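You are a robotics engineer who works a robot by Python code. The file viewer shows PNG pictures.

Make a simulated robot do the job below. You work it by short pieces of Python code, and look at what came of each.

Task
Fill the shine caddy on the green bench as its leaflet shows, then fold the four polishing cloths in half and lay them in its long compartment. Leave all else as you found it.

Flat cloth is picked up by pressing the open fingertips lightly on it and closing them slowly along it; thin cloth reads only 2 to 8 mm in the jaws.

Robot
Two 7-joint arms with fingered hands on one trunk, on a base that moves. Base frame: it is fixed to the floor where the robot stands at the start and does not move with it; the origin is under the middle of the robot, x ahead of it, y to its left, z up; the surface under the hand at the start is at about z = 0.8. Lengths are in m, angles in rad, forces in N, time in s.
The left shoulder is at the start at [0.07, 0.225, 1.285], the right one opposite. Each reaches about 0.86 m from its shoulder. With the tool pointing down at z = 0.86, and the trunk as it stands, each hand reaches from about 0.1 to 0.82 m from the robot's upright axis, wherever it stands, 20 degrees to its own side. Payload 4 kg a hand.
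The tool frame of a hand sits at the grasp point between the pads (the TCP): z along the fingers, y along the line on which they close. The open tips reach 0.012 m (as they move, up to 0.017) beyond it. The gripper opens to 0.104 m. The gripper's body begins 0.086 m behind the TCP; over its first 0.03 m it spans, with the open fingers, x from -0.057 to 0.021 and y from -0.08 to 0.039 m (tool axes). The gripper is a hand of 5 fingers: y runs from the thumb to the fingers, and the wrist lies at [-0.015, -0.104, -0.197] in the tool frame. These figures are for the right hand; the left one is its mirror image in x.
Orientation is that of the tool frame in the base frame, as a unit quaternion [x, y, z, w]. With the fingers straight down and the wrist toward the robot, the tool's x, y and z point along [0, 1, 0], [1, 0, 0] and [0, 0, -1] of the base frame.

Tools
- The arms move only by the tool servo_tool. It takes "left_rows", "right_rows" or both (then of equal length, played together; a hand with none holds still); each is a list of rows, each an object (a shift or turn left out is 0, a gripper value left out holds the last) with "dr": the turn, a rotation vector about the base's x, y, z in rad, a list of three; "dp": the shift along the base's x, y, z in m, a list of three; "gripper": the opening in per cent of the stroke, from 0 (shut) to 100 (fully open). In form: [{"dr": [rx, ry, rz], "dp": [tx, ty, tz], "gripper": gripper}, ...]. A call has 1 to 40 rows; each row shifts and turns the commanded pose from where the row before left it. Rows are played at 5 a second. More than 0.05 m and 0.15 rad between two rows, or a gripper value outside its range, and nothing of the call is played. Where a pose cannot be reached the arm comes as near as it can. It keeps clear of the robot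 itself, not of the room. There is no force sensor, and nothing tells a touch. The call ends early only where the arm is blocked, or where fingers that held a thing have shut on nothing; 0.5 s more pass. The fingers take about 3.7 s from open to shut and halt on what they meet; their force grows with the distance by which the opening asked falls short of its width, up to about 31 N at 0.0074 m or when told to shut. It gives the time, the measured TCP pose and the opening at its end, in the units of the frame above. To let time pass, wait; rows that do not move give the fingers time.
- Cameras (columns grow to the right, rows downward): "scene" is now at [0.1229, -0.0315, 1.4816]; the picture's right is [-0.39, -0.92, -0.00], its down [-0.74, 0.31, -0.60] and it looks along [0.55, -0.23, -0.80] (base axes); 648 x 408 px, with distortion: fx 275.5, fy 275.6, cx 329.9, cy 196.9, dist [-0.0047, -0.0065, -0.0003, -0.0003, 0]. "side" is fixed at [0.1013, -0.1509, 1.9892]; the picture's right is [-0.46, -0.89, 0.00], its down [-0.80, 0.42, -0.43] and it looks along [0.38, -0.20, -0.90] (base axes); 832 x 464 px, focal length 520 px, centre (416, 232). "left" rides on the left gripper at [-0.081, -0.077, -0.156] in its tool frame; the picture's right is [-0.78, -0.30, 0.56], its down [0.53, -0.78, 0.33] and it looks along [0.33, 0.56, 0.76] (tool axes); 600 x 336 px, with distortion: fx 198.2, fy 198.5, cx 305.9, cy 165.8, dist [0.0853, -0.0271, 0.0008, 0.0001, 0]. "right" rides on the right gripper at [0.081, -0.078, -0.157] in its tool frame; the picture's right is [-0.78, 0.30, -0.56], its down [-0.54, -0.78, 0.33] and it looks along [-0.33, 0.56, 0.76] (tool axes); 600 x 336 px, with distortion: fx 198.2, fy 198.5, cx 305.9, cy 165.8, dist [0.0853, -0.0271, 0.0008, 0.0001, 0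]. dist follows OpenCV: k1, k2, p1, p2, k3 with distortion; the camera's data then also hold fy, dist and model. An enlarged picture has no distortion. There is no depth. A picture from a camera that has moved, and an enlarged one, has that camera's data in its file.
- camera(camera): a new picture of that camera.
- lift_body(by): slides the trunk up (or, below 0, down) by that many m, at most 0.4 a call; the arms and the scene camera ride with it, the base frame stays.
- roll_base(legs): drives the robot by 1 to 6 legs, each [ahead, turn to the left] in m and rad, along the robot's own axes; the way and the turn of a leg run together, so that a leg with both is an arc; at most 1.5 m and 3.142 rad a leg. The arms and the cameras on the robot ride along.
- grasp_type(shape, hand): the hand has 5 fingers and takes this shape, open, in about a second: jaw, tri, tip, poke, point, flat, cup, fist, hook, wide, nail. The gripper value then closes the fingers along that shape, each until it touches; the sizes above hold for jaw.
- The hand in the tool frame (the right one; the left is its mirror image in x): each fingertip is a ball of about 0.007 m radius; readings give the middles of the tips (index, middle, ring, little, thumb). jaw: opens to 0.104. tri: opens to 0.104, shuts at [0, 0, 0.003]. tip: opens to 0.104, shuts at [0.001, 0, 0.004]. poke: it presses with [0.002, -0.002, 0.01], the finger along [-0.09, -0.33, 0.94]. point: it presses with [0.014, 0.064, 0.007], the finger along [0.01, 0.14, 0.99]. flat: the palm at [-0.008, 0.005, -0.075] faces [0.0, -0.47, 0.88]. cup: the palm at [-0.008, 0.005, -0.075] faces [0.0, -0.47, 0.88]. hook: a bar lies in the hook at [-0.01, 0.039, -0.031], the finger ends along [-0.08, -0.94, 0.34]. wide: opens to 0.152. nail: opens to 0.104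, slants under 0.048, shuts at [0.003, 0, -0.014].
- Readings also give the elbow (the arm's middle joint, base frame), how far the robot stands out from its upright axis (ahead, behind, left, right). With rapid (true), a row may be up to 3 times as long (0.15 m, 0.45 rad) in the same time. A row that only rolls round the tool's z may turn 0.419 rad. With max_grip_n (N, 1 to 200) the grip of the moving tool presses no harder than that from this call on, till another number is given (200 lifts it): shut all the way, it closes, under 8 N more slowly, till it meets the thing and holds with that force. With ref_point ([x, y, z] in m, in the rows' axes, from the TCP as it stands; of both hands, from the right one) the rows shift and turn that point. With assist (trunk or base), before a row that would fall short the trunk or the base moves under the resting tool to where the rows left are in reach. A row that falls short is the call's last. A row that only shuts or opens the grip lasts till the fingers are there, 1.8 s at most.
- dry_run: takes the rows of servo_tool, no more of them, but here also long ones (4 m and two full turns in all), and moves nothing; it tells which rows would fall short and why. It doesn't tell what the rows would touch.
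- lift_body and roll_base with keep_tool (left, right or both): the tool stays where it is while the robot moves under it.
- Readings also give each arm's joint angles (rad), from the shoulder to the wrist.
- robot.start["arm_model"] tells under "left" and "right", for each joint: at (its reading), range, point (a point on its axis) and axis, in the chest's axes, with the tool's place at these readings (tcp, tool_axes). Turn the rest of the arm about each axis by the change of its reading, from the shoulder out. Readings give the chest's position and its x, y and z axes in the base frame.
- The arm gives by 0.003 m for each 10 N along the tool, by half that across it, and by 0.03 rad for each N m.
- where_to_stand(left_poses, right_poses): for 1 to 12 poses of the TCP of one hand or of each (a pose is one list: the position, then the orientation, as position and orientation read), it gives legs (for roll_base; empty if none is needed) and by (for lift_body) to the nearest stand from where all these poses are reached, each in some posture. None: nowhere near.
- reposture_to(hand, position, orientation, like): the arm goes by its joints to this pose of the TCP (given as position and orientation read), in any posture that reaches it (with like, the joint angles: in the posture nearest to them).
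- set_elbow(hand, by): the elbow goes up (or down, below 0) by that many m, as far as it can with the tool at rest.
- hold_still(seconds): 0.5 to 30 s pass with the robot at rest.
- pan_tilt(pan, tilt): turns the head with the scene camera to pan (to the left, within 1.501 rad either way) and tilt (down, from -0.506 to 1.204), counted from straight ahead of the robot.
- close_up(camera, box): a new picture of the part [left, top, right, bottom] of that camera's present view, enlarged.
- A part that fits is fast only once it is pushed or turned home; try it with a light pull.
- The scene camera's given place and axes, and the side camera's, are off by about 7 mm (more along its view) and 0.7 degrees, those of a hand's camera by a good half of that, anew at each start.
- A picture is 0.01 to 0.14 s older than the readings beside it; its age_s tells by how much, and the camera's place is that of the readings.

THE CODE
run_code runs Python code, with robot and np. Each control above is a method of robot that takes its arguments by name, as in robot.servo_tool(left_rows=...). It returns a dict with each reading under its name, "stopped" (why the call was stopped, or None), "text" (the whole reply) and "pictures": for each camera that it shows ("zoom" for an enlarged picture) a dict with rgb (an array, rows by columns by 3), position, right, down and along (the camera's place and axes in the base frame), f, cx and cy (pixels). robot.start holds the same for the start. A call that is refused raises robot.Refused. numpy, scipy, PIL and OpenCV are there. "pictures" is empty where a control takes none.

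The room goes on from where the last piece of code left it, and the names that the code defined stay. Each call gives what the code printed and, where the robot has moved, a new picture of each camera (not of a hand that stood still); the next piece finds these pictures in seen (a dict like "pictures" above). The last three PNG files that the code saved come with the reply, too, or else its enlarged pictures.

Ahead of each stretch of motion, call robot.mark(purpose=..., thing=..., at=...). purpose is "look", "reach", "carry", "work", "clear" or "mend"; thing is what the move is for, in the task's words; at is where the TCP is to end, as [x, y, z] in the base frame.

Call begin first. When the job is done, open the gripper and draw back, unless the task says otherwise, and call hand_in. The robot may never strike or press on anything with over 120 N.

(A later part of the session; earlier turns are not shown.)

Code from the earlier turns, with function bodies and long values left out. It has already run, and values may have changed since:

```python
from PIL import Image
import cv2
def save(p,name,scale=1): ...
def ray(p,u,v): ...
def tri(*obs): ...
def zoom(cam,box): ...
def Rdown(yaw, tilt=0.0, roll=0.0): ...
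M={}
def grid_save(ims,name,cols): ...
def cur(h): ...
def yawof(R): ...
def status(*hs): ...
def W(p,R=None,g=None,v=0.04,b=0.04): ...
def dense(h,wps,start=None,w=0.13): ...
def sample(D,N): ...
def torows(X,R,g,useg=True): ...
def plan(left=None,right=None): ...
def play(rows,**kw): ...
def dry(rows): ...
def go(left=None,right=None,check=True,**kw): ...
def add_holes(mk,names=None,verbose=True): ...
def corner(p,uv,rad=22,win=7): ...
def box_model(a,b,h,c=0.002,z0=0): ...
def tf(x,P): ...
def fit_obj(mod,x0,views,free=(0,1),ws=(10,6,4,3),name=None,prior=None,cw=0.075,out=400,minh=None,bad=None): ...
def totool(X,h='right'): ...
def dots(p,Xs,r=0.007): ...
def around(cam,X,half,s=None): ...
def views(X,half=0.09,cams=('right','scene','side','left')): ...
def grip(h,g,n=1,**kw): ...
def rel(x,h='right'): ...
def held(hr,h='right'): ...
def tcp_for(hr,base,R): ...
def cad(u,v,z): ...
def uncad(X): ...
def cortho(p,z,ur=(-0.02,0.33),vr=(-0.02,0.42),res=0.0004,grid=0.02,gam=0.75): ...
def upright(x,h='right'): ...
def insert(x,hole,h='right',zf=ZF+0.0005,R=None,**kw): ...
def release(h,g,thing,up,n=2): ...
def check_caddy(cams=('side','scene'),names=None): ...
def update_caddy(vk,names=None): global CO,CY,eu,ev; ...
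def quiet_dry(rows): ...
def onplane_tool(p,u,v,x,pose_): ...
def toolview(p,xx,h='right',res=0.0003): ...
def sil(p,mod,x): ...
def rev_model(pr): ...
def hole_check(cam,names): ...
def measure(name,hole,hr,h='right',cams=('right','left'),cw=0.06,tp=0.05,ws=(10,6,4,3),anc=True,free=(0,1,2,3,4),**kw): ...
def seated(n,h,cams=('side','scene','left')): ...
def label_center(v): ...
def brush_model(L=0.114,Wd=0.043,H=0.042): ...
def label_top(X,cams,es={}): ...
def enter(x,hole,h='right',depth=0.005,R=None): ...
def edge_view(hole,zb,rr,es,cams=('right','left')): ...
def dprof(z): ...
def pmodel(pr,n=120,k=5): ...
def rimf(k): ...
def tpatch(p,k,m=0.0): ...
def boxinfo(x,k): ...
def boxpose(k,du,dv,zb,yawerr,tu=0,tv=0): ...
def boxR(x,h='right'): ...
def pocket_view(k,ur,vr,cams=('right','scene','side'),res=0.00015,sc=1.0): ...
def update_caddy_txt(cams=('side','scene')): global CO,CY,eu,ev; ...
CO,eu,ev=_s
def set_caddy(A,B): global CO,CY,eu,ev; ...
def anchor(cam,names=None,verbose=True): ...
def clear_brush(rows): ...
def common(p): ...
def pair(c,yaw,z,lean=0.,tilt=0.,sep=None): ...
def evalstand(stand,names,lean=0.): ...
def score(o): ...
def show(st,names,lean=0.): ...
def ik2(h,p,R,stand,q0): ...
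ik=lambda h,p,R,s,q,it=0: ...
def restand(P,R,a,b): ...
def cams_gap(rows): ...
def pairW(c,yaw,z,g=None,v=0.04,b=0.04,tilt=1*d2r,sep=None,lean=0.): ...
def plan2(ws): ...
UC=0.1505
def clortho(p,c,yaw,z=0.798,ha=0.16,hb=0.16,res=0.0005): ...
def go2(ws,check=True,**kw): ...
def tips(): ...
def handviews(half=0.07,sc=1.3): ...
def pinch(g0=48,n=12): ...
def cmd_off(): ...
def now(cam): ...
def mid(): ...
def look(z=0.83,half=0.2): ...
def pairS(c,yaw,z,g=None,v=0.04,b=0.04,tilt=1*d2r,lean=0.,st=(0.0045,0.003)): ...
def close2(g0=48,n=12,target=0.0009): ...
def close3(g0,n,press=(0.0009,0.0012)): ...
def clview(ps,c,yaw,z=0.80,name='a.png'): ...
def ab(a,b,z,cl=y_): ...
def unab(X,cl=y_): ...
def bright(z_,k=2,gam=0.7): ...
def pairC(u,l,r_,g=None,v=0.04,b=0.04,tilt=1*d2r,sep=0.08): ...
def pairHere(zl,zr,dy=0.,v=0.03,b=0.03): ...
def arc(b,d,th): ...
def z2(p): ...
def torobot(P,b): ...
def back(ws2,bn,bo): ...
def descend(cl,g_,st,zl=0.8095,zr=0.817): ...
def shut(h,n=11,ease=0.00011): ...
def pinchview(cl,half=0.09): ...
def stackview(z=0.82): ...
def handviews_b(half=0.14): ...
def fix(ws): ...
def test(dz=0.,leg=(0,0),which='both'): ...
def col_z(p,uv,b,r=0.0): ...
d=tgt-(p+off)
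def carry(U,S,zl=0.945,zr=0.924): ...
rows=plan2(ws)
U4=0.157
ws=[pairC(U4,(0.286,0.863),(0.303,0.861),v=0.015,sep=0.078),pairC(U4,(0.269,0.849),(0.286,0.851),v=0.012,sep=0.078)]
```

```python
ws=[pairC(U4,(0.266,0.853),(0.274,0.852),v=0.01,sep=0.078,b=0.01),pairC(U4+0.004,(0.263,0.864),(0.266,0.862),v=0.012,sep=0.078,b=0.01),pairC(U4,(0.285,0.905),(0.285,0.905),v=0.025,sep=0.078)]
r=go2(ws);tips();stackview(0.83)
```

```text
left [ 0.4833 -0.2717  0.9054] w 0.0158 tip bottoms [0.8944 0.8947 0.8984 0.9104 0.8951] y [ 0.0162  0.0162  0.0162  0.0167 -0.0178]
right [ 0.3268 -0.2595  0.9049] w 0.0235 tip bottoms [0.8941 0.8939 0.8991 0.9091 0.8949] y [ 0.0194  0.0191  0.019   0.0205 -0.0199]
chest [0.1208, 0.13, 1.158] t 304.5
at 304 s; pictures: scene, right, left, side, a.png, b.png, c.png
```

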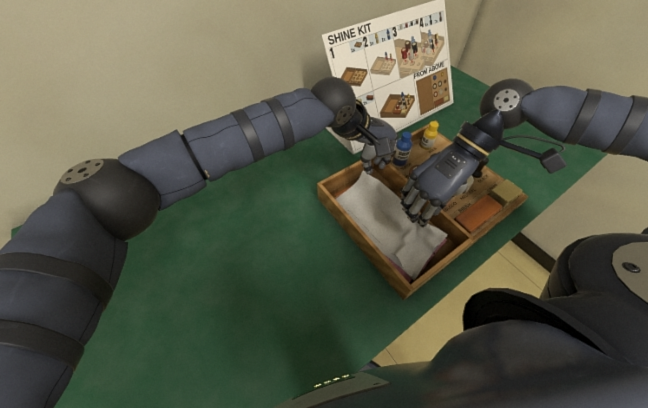

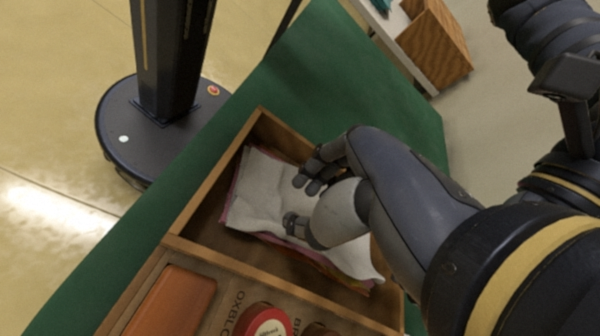

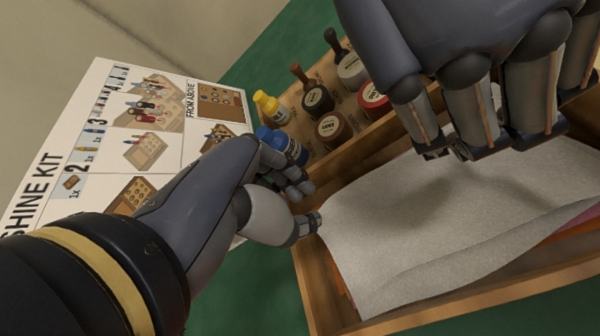

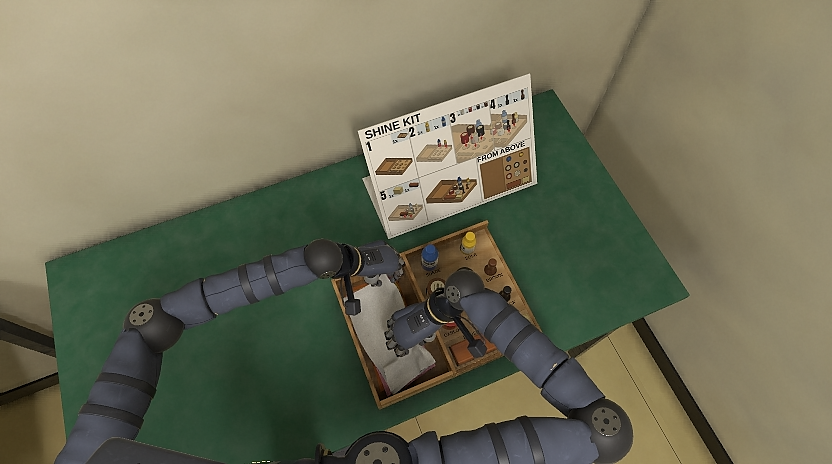

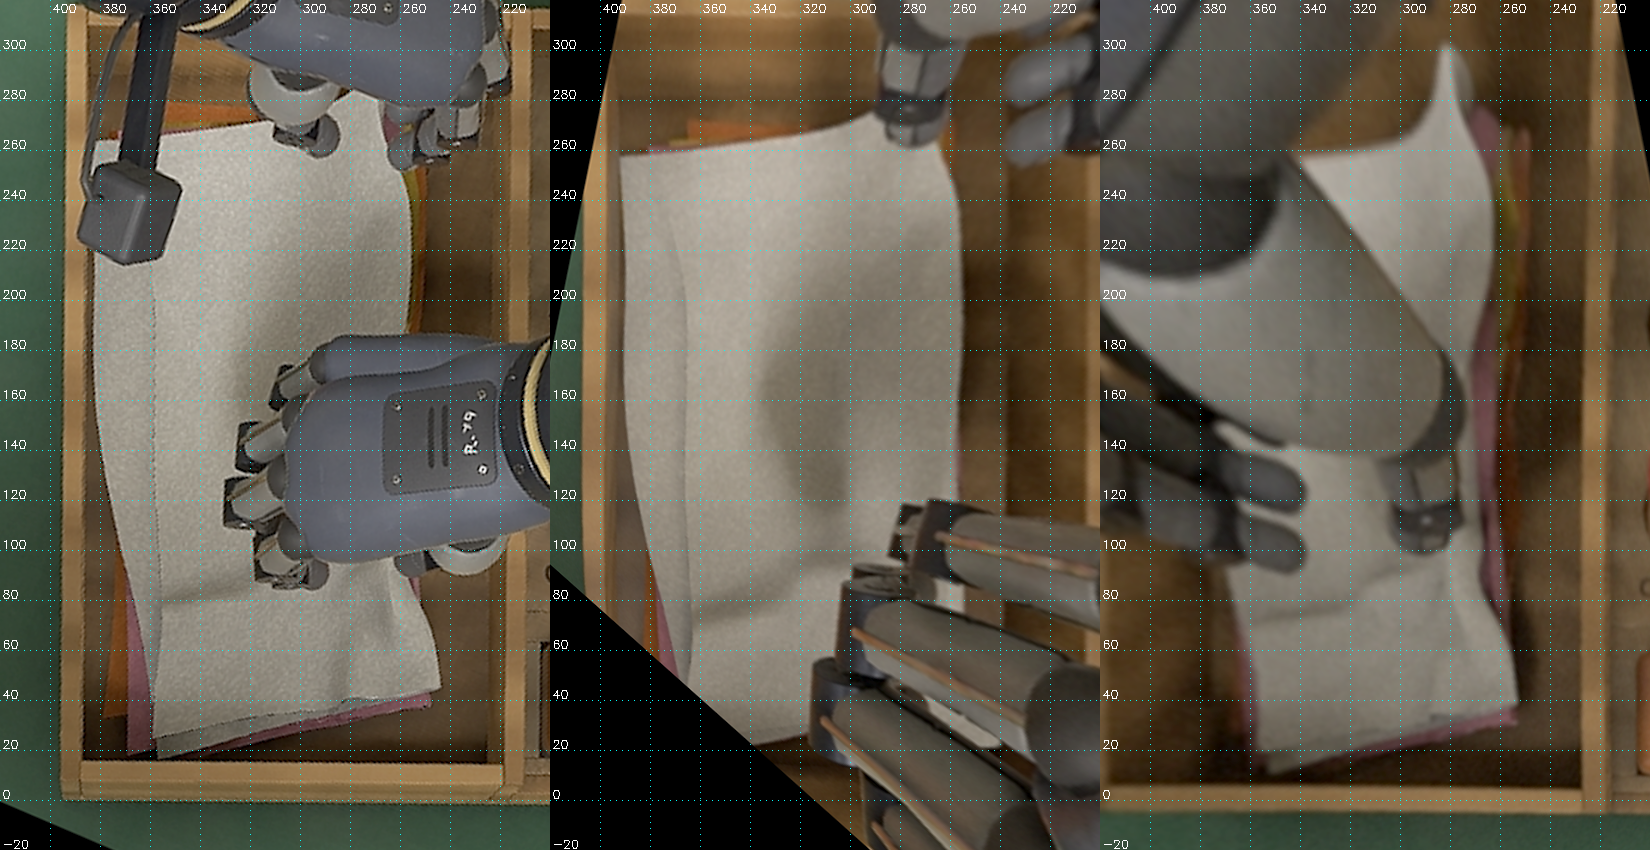

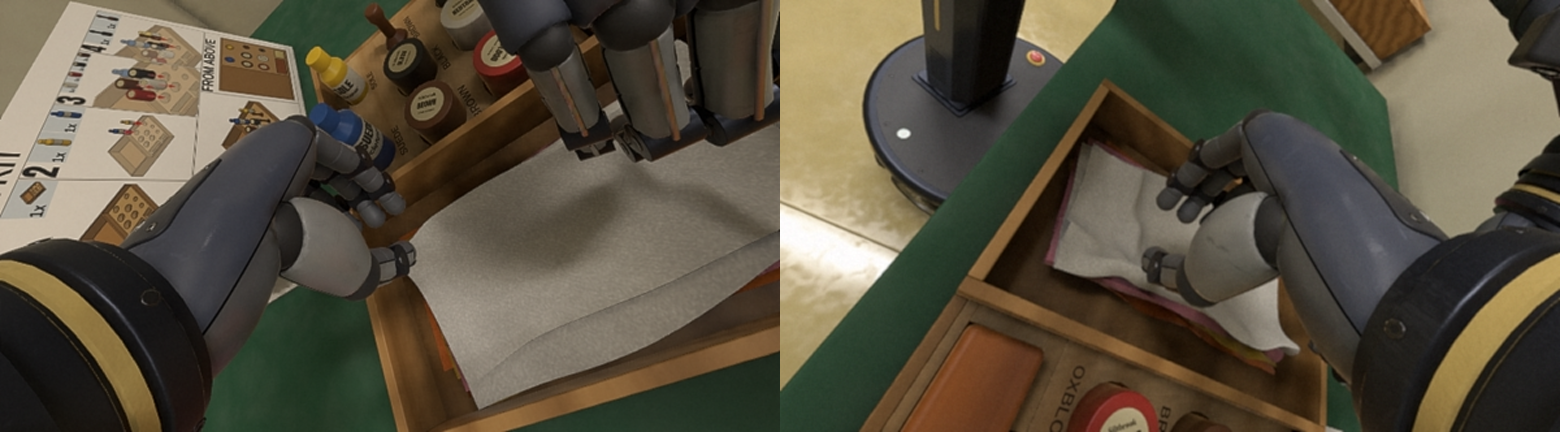

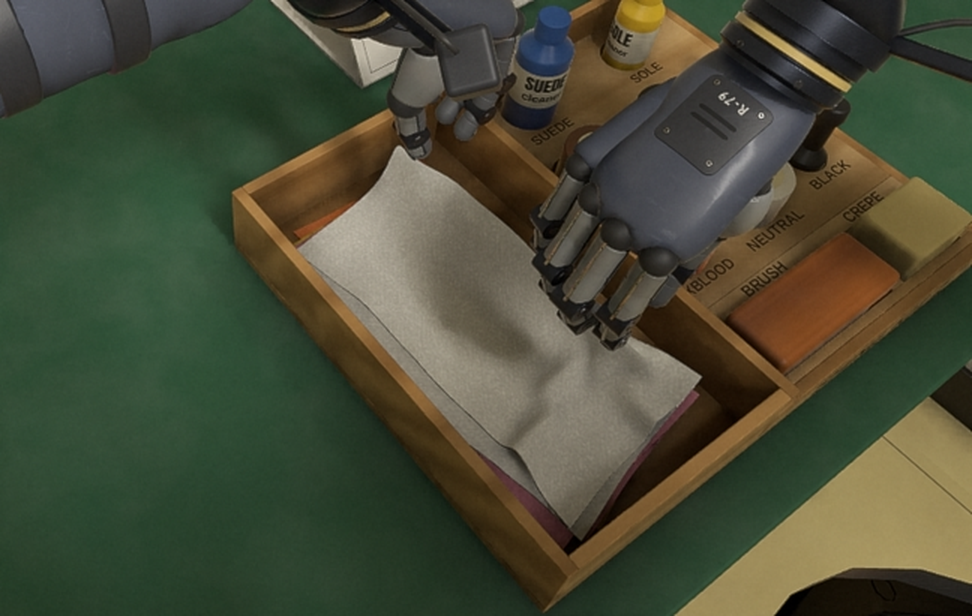

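```python
pl_,Rl=cur('left');pr_,Rr=cur('right')
Lw=[W(pl_+[-0.005,0.04,0.05],Rl,35,0.03,0.04),W([0.47,0.06,1.0],Rdown(-1.0),100,0.035)]
Rw=[W(pr_+[-0.005,-0.005,0.07],Rr,40,0.03,0.04),W([0.27,-0.52,1.03],Rdown(0.6),100,0.035)]
rows=plan(Lw,Rw);t=dry(rows);print(len(rows['left_rows']),t[:300])
if t.startswith('every row'):
    robot.mark(purpose='clear',thing='shine caddy',at=[0.27,-0.52,1.03])
    r=play(rows);status()
    zd=around('side',cad(0.15,0.2,0.83),0.25);save(zd,'a.png',1.8)
    zs=around('scene',cad(0.15,0.2,0.83),0.27);save(zs,'b.png',2)
    zz_=around('side',cad(UC,0.31,0.83),0.2);zs2=around('scene',cad(UC,0.31,0.83),0.2)
    Image.fromarray(np.hstack([cortho(p,0.83,ur=(-0.02,0.32),vr=(0.2,0.42),res=0.0004) for p in (zz_,zs2)])).save('c.png')
```

```text
15 every row is in reach
left fingertips at the last pose, as now bent (base frame): [[0.473, 0.044, 0.996], [0.487, 0.053, 0.996], [0.501, 0.062, 1.0], [0.514, 0.069, 1.012], [0.46, 0.075, 0.997]]
right fingertips at the last pose, as now bent (base frame): [[0.283, -0.504, 1.027], [0.293, -0.518, 1.0
left [0.4693 0.0598 0.9997] yaw -57.2 z [-0.0008 -0.0044 -1.    ] w 0.1027 q [1.646, 0.684, -1.468, 2.484, 1.14, -1.326, 1.159] elb [0.563, 0.435, 1.179]
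right [ 0.2712 -0.5202  1.0303] yaw 33.9 z [ 0.0072  0.0007 -1.    ] w 0.0991 q [1.389, 1.871, -1.243, 1.504, 2.225, -1.496, -1.213] elb [-0.041, -0.391, 1.178]
t 307.9 base [0.1213, 0.1283, -0.292] chest [0.1208, 0.1298, 1.1571]
at 308 s; pictures: scene, right, left, side, a.png, b.png, c.png
```

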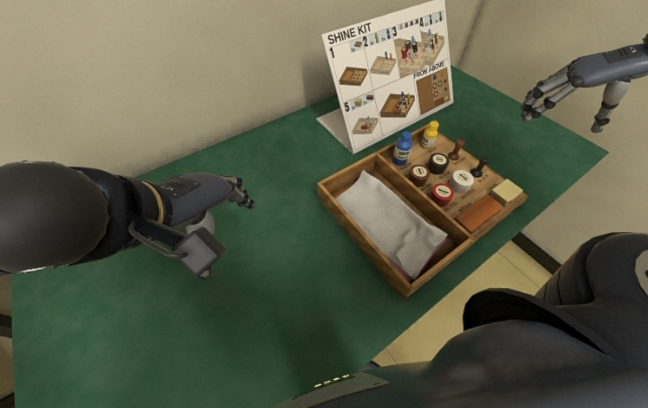

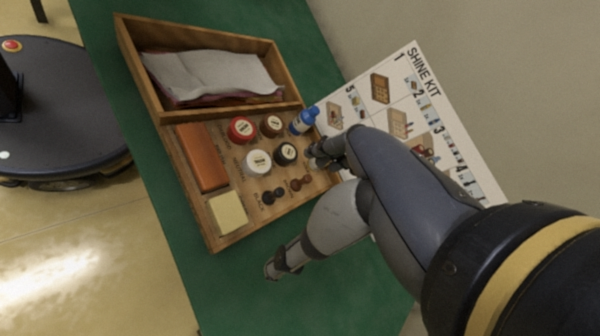

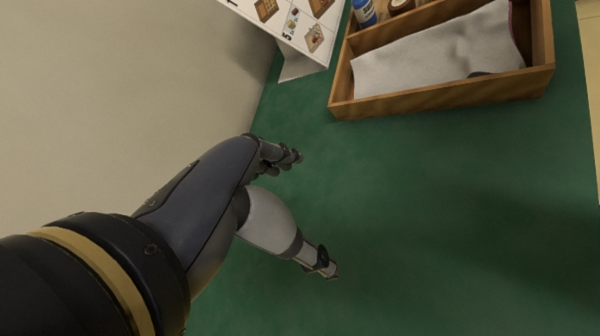

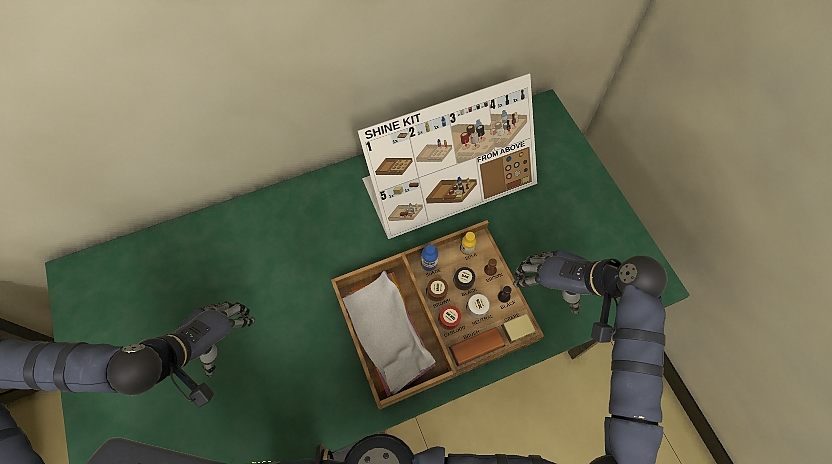

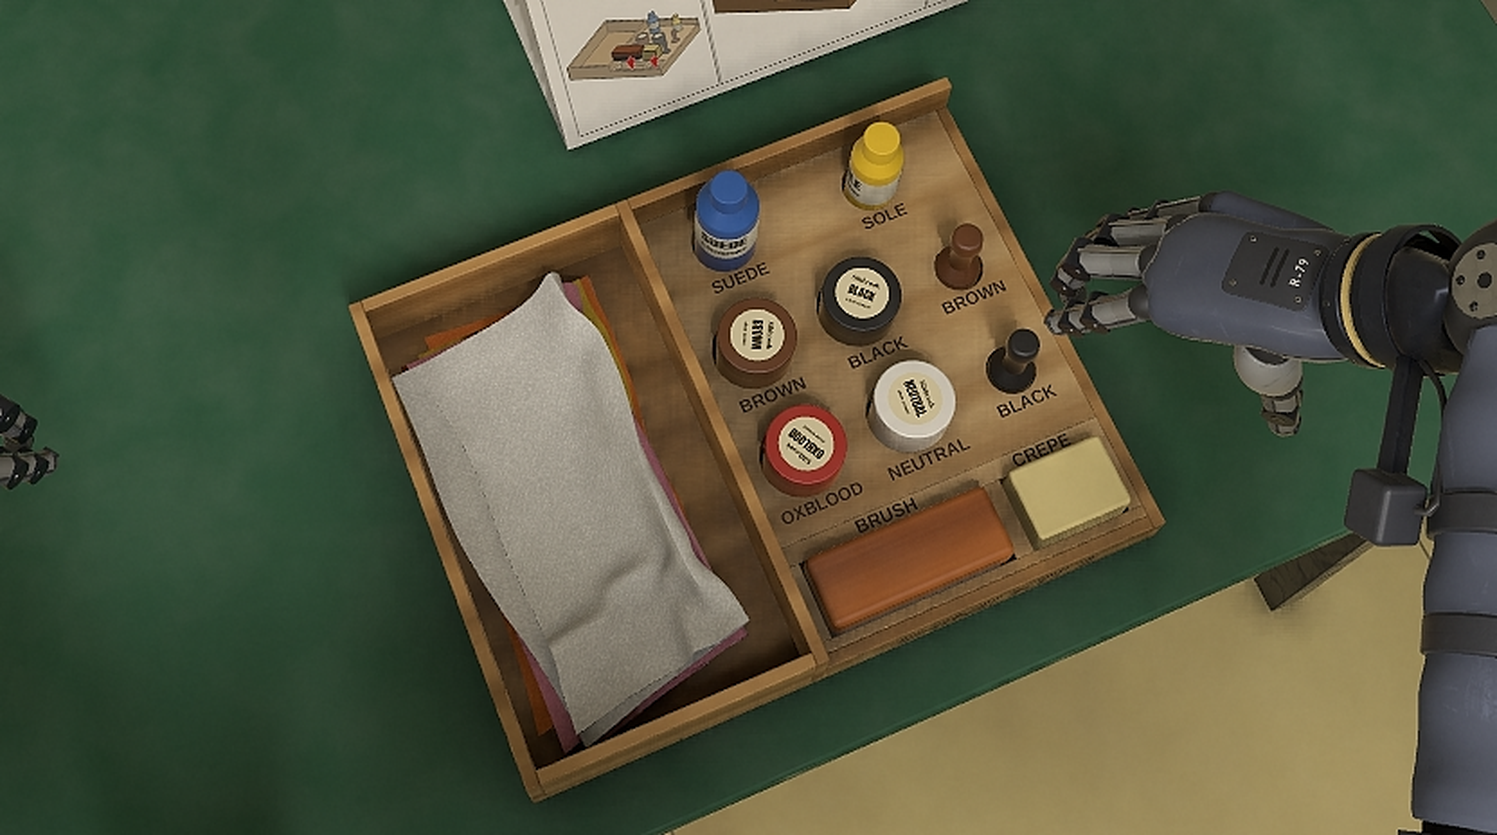

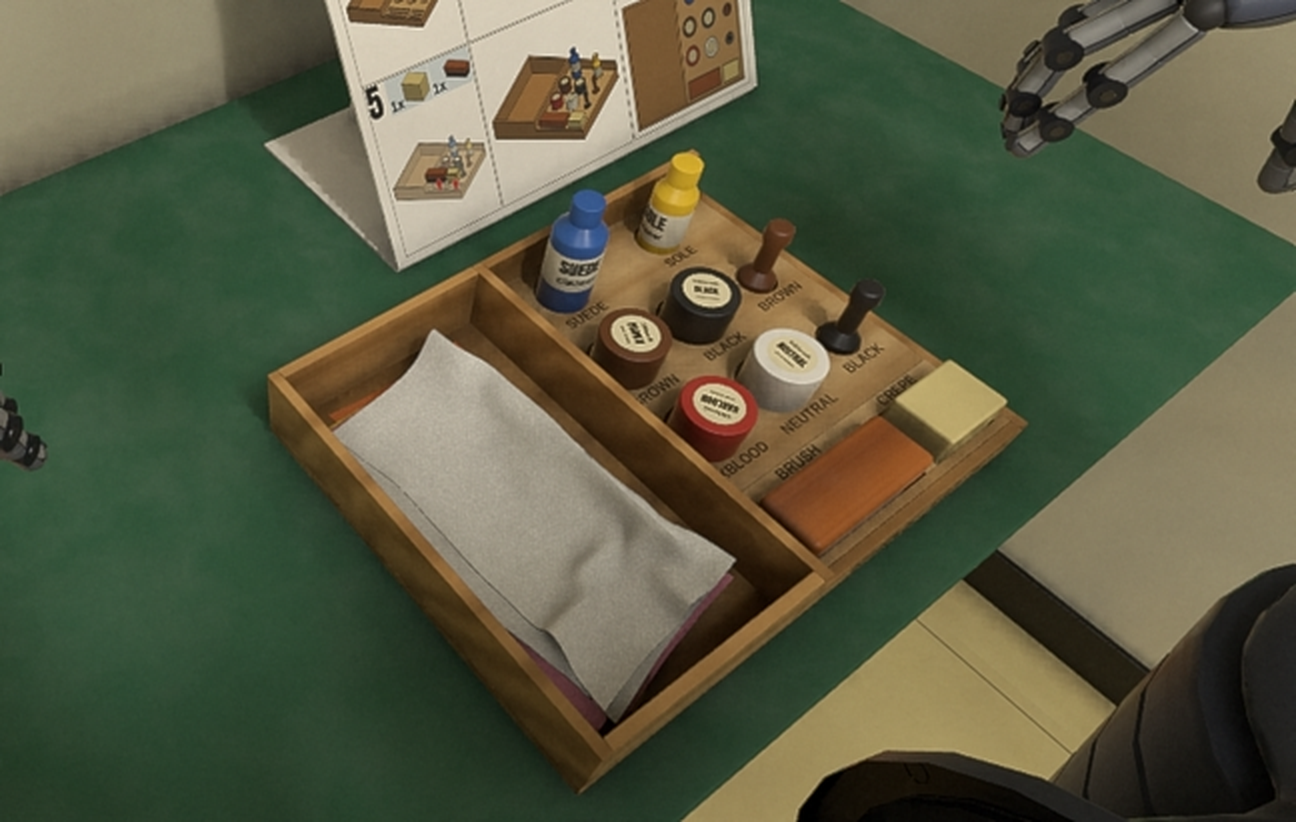

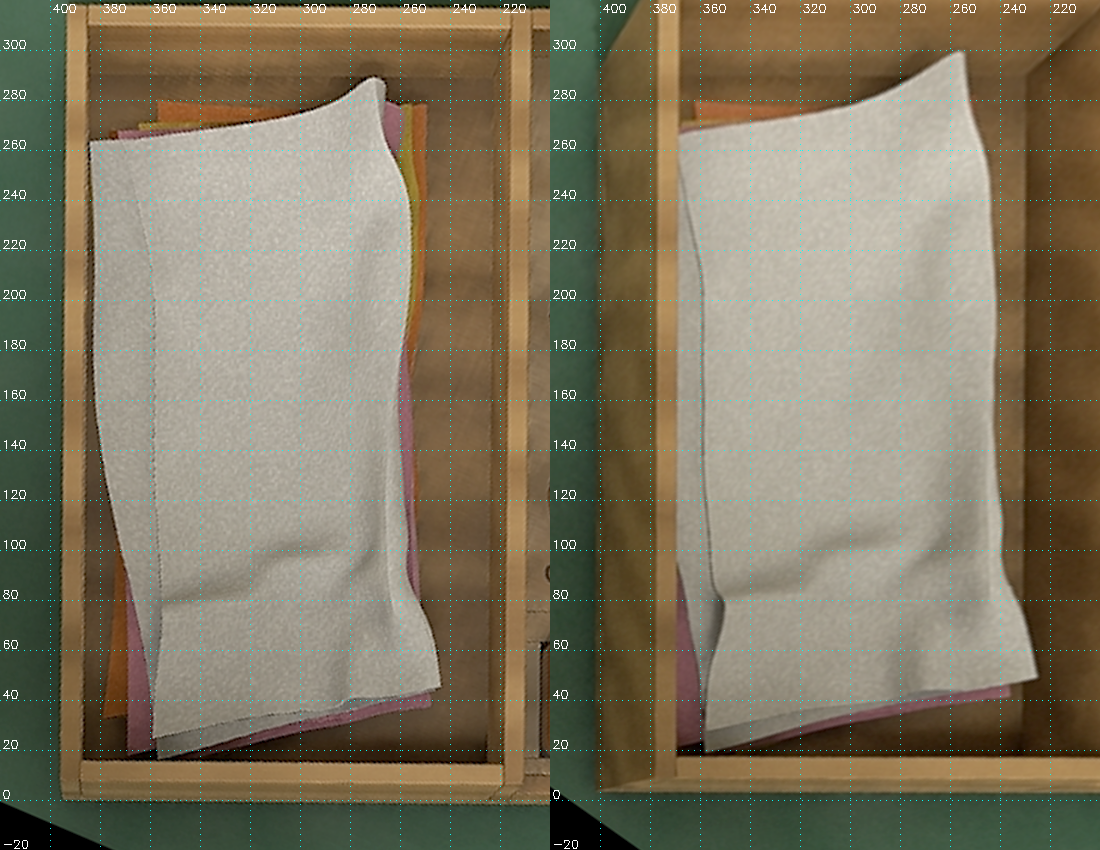

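```python
zr=around('right',cad(UC,0.29,0.84),0.13);Image.fromarray(bright(zr,2.4,0.7)).save('a.png')
zl=around('left',cad(UC,0.29,0.84),0.13);Image.fromarray(bright(zl,2.4,0.7)).save('b.png')
s0=M['side0']['rgb'];s1=robot.camera(camera='side')['pictures']['side']['rgb']
lz=zoom('side',[470,130,545,205])['rgb']
d=np.abs(cv2.GaussianBlur(s0,(0,0),0.8).astype(int)-cv2.GaussianBlur(s1,(0,0),0.8).astype(int)).max(2);d=np.dstack([np.clip(d*4,0,255).astype(np.uint8)]*3)
grid_save([s0,s1,d,cv2.resize(lz,(832,464))],'c.png',2)
```

```text
Traceback (most recent call last):
  File "code153", line 5, in <module>
    d=np.abs(cv2.GaussianBlur(s0,(0,0),0.8).astype(int)-cv2.GaussianBlur(s1,(0,0),0.8).astype(int)).max(2);d=np.dstack([np.clip(d*4,0,255).astype(np.uint8)]*3)
             ~~~~~~~~~~~~~~~~~~~~~~~~~~~~~~~~~~~~~~~~~~^~~~~~~~~~~~~~~~~~~~~~~~~~~~~~~~~~~~~~~~~~~
ValueError: operands could not be broadcast together with shapes (1616,2760,3) (464,832,3)
at 308 s; pictures: a.png, b.png
```

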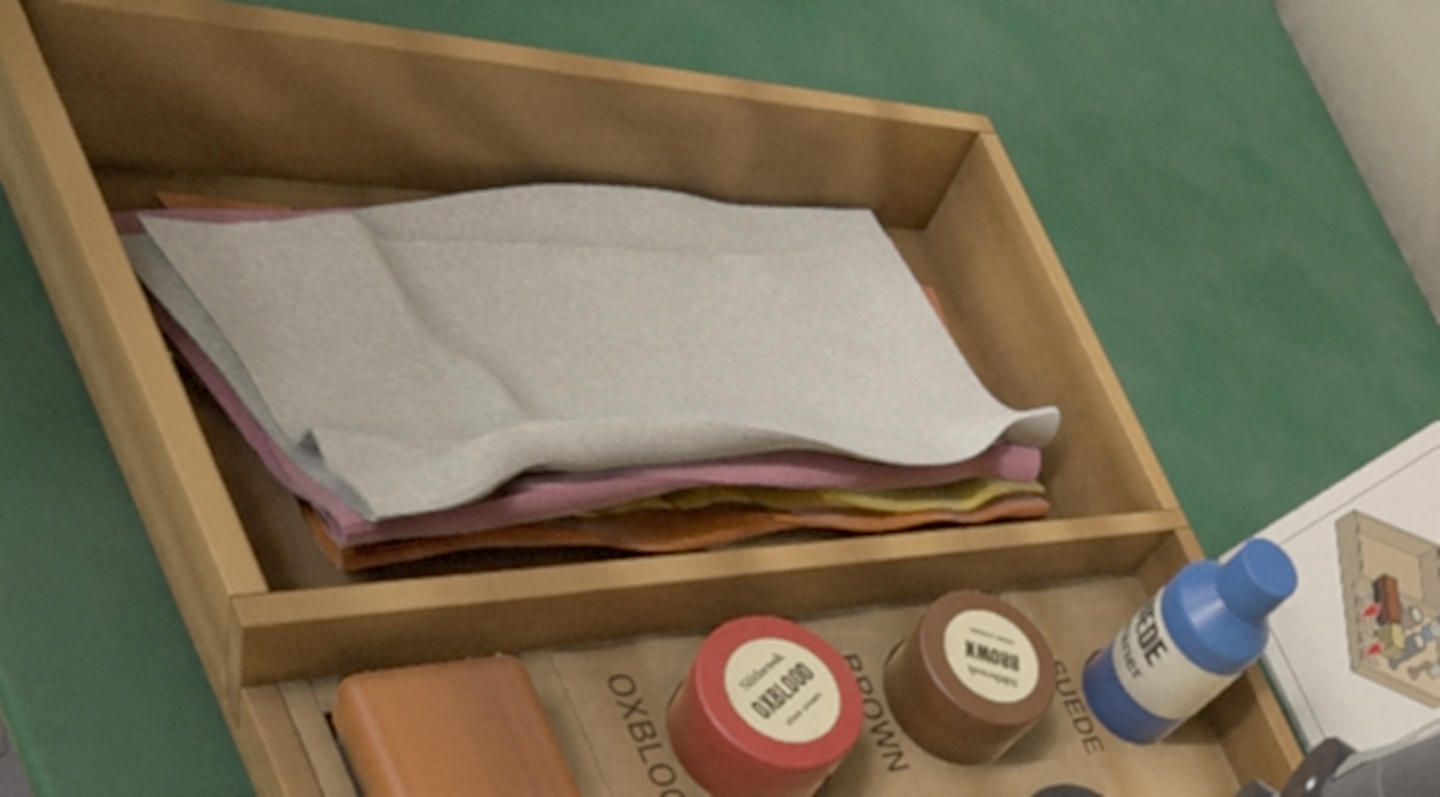

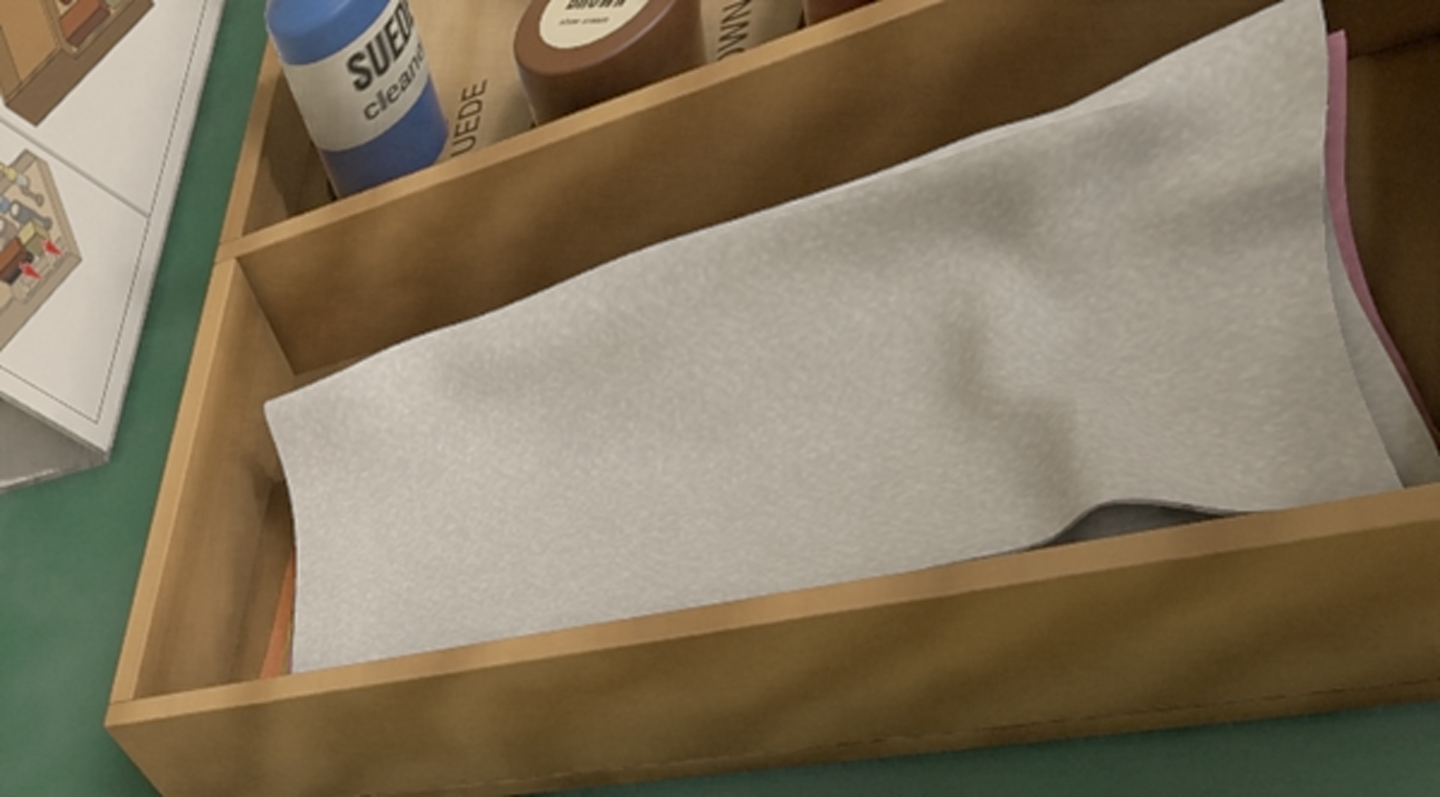

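```python
k=2.4
print('far tip',[ (uncad(X),X[2],r_) for X,r_ in [tri((zr,1057/k,410/k),(zl,266/k,404/k))]])
print('wall corner far-left outer',[ (uncad(X),X[2],r_) for X,r_ in [tri((zr,990/k,117/k),(zl,106/k,722/k))]])
print('divider/far wall inner',[ (uncad(X),X[2],r_) for X,r_ in [tri((zr,1163/k,511/k),(zl,237/k,260/k))]])
# height of the fold's crest, taking its place across from the top view
for (u_,v_),vv in (((540,422),0.268),((660,419),0.268),((780,432),0.264)):
    o_,d=ray(zr,u_/k,v_/k);s=(vv-uncad(o_)[1])/(d[:2]@ev);X=o_+s*d;print('crest',uncad(X),X[2])
s0=robot.start['pictures']['side']['rgb'];s1=robot.camera(camera='side')['pictures']['side']['rgb']
lz=zoom('side',[470,130,545,205])['rgb']
d=np.abs(cv2.GaussianBlur(s0,(0,0),0.8).astype(int)-cv2.GaussianBlur(s1,(0,0),0.8).astype(int)).max(2);d=np.dstack([np.clip(d*4,0,255).astype(np.uint8)]*3)
grid_save([s0,s1,d,cv2.resize(lz,(832,464))],'c.png',2)
```

```text
far tip [(array([0.2803, 0.284 ]), np.float64(0.8411457744948545), [0.0036, 0.0036])]
wall corner far-left outer [(array([0.3009, 0.4027]), np.float64(0.856029670674071), [0.003, 0.003])]
divider/far wall inner [(array([0.2964, 0.2322]), np.float64(0.8518031583553279), [0.0031, 0.0031])]
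crest [0.0777 0.268 ] 0.8617845871142729
crest [0.1107 0.268 ] 0.8619304243751631
crest [0.1467 0.264 ] 0.8600205446683268
at 308 s; pictures: c.png
```

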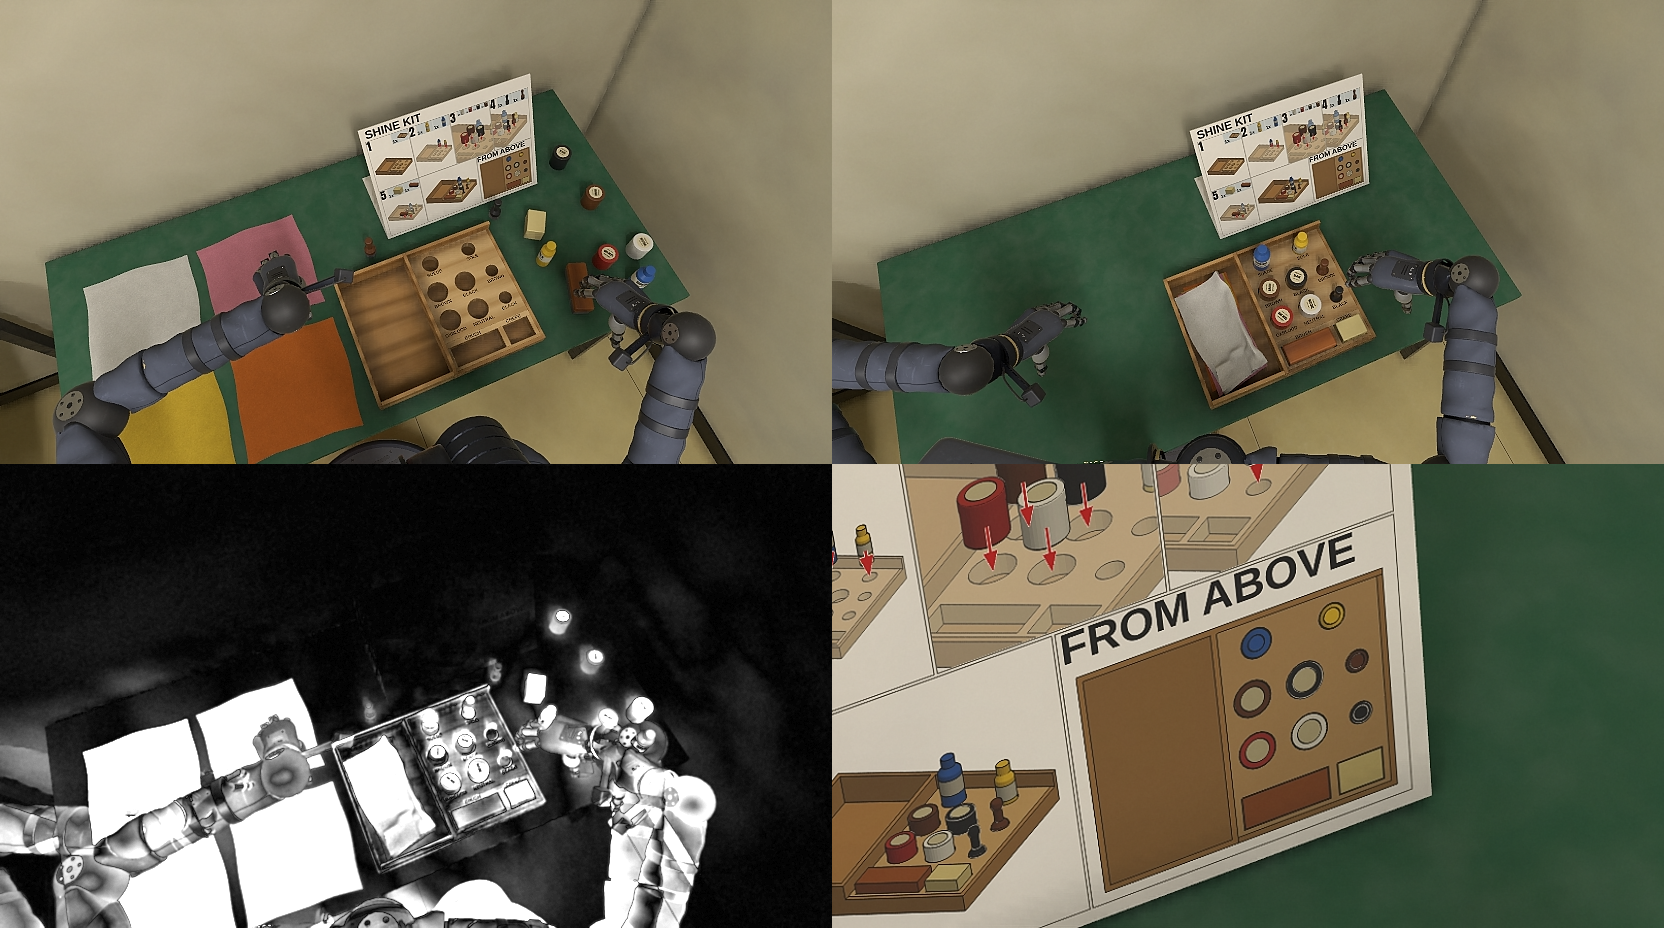

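```python
def zat(p,uv,vv):
    o_,d=ray(p,uv[0]/k,uv[1]/k);s=(vv-uncad(o_)[1])/(d[:2]@ev);X=o_+s*d;return np.round([uncad(X)[0],X[2]],4)
print('right cam: divider rim',zat(zr,(660,556),0.2265),'left wall rim',zat(zr,(560,79),0.3915))
for vv in (0.26,0.268,0.276): print(vv,'right',zat(zr,(660,419),vv),'left',zat(zl,(950,140),vv),zat(zl,(800,190),vv))
print('left cam: divider rim',zat(zl,(700,72),0.2265),'left wall rim',zat(zl,(900,568),0.3915))
```

```text
right cam: divider rim [0.0943 0.8604] left wall rim [0.1312 0.855 ]
0.26 right [0.1044 0.8731] left [0.1118 0.8414] [0.1431 0.8404]
0.268 right [0.1107 0.8619] left [0.1112 0.8482] [0.1418 0.8473]
0.276 right [0.1169 0.8507] left [0.1106 0.855 ] [0.1406 0.8541]
left cam: divider rim [0.1669 0.8561] left wall rim [0.1131 0.8542]
at 308 s; pictures: none, as the robot has not moved
```

Request:
hand_in()

```text
Handed in.
```

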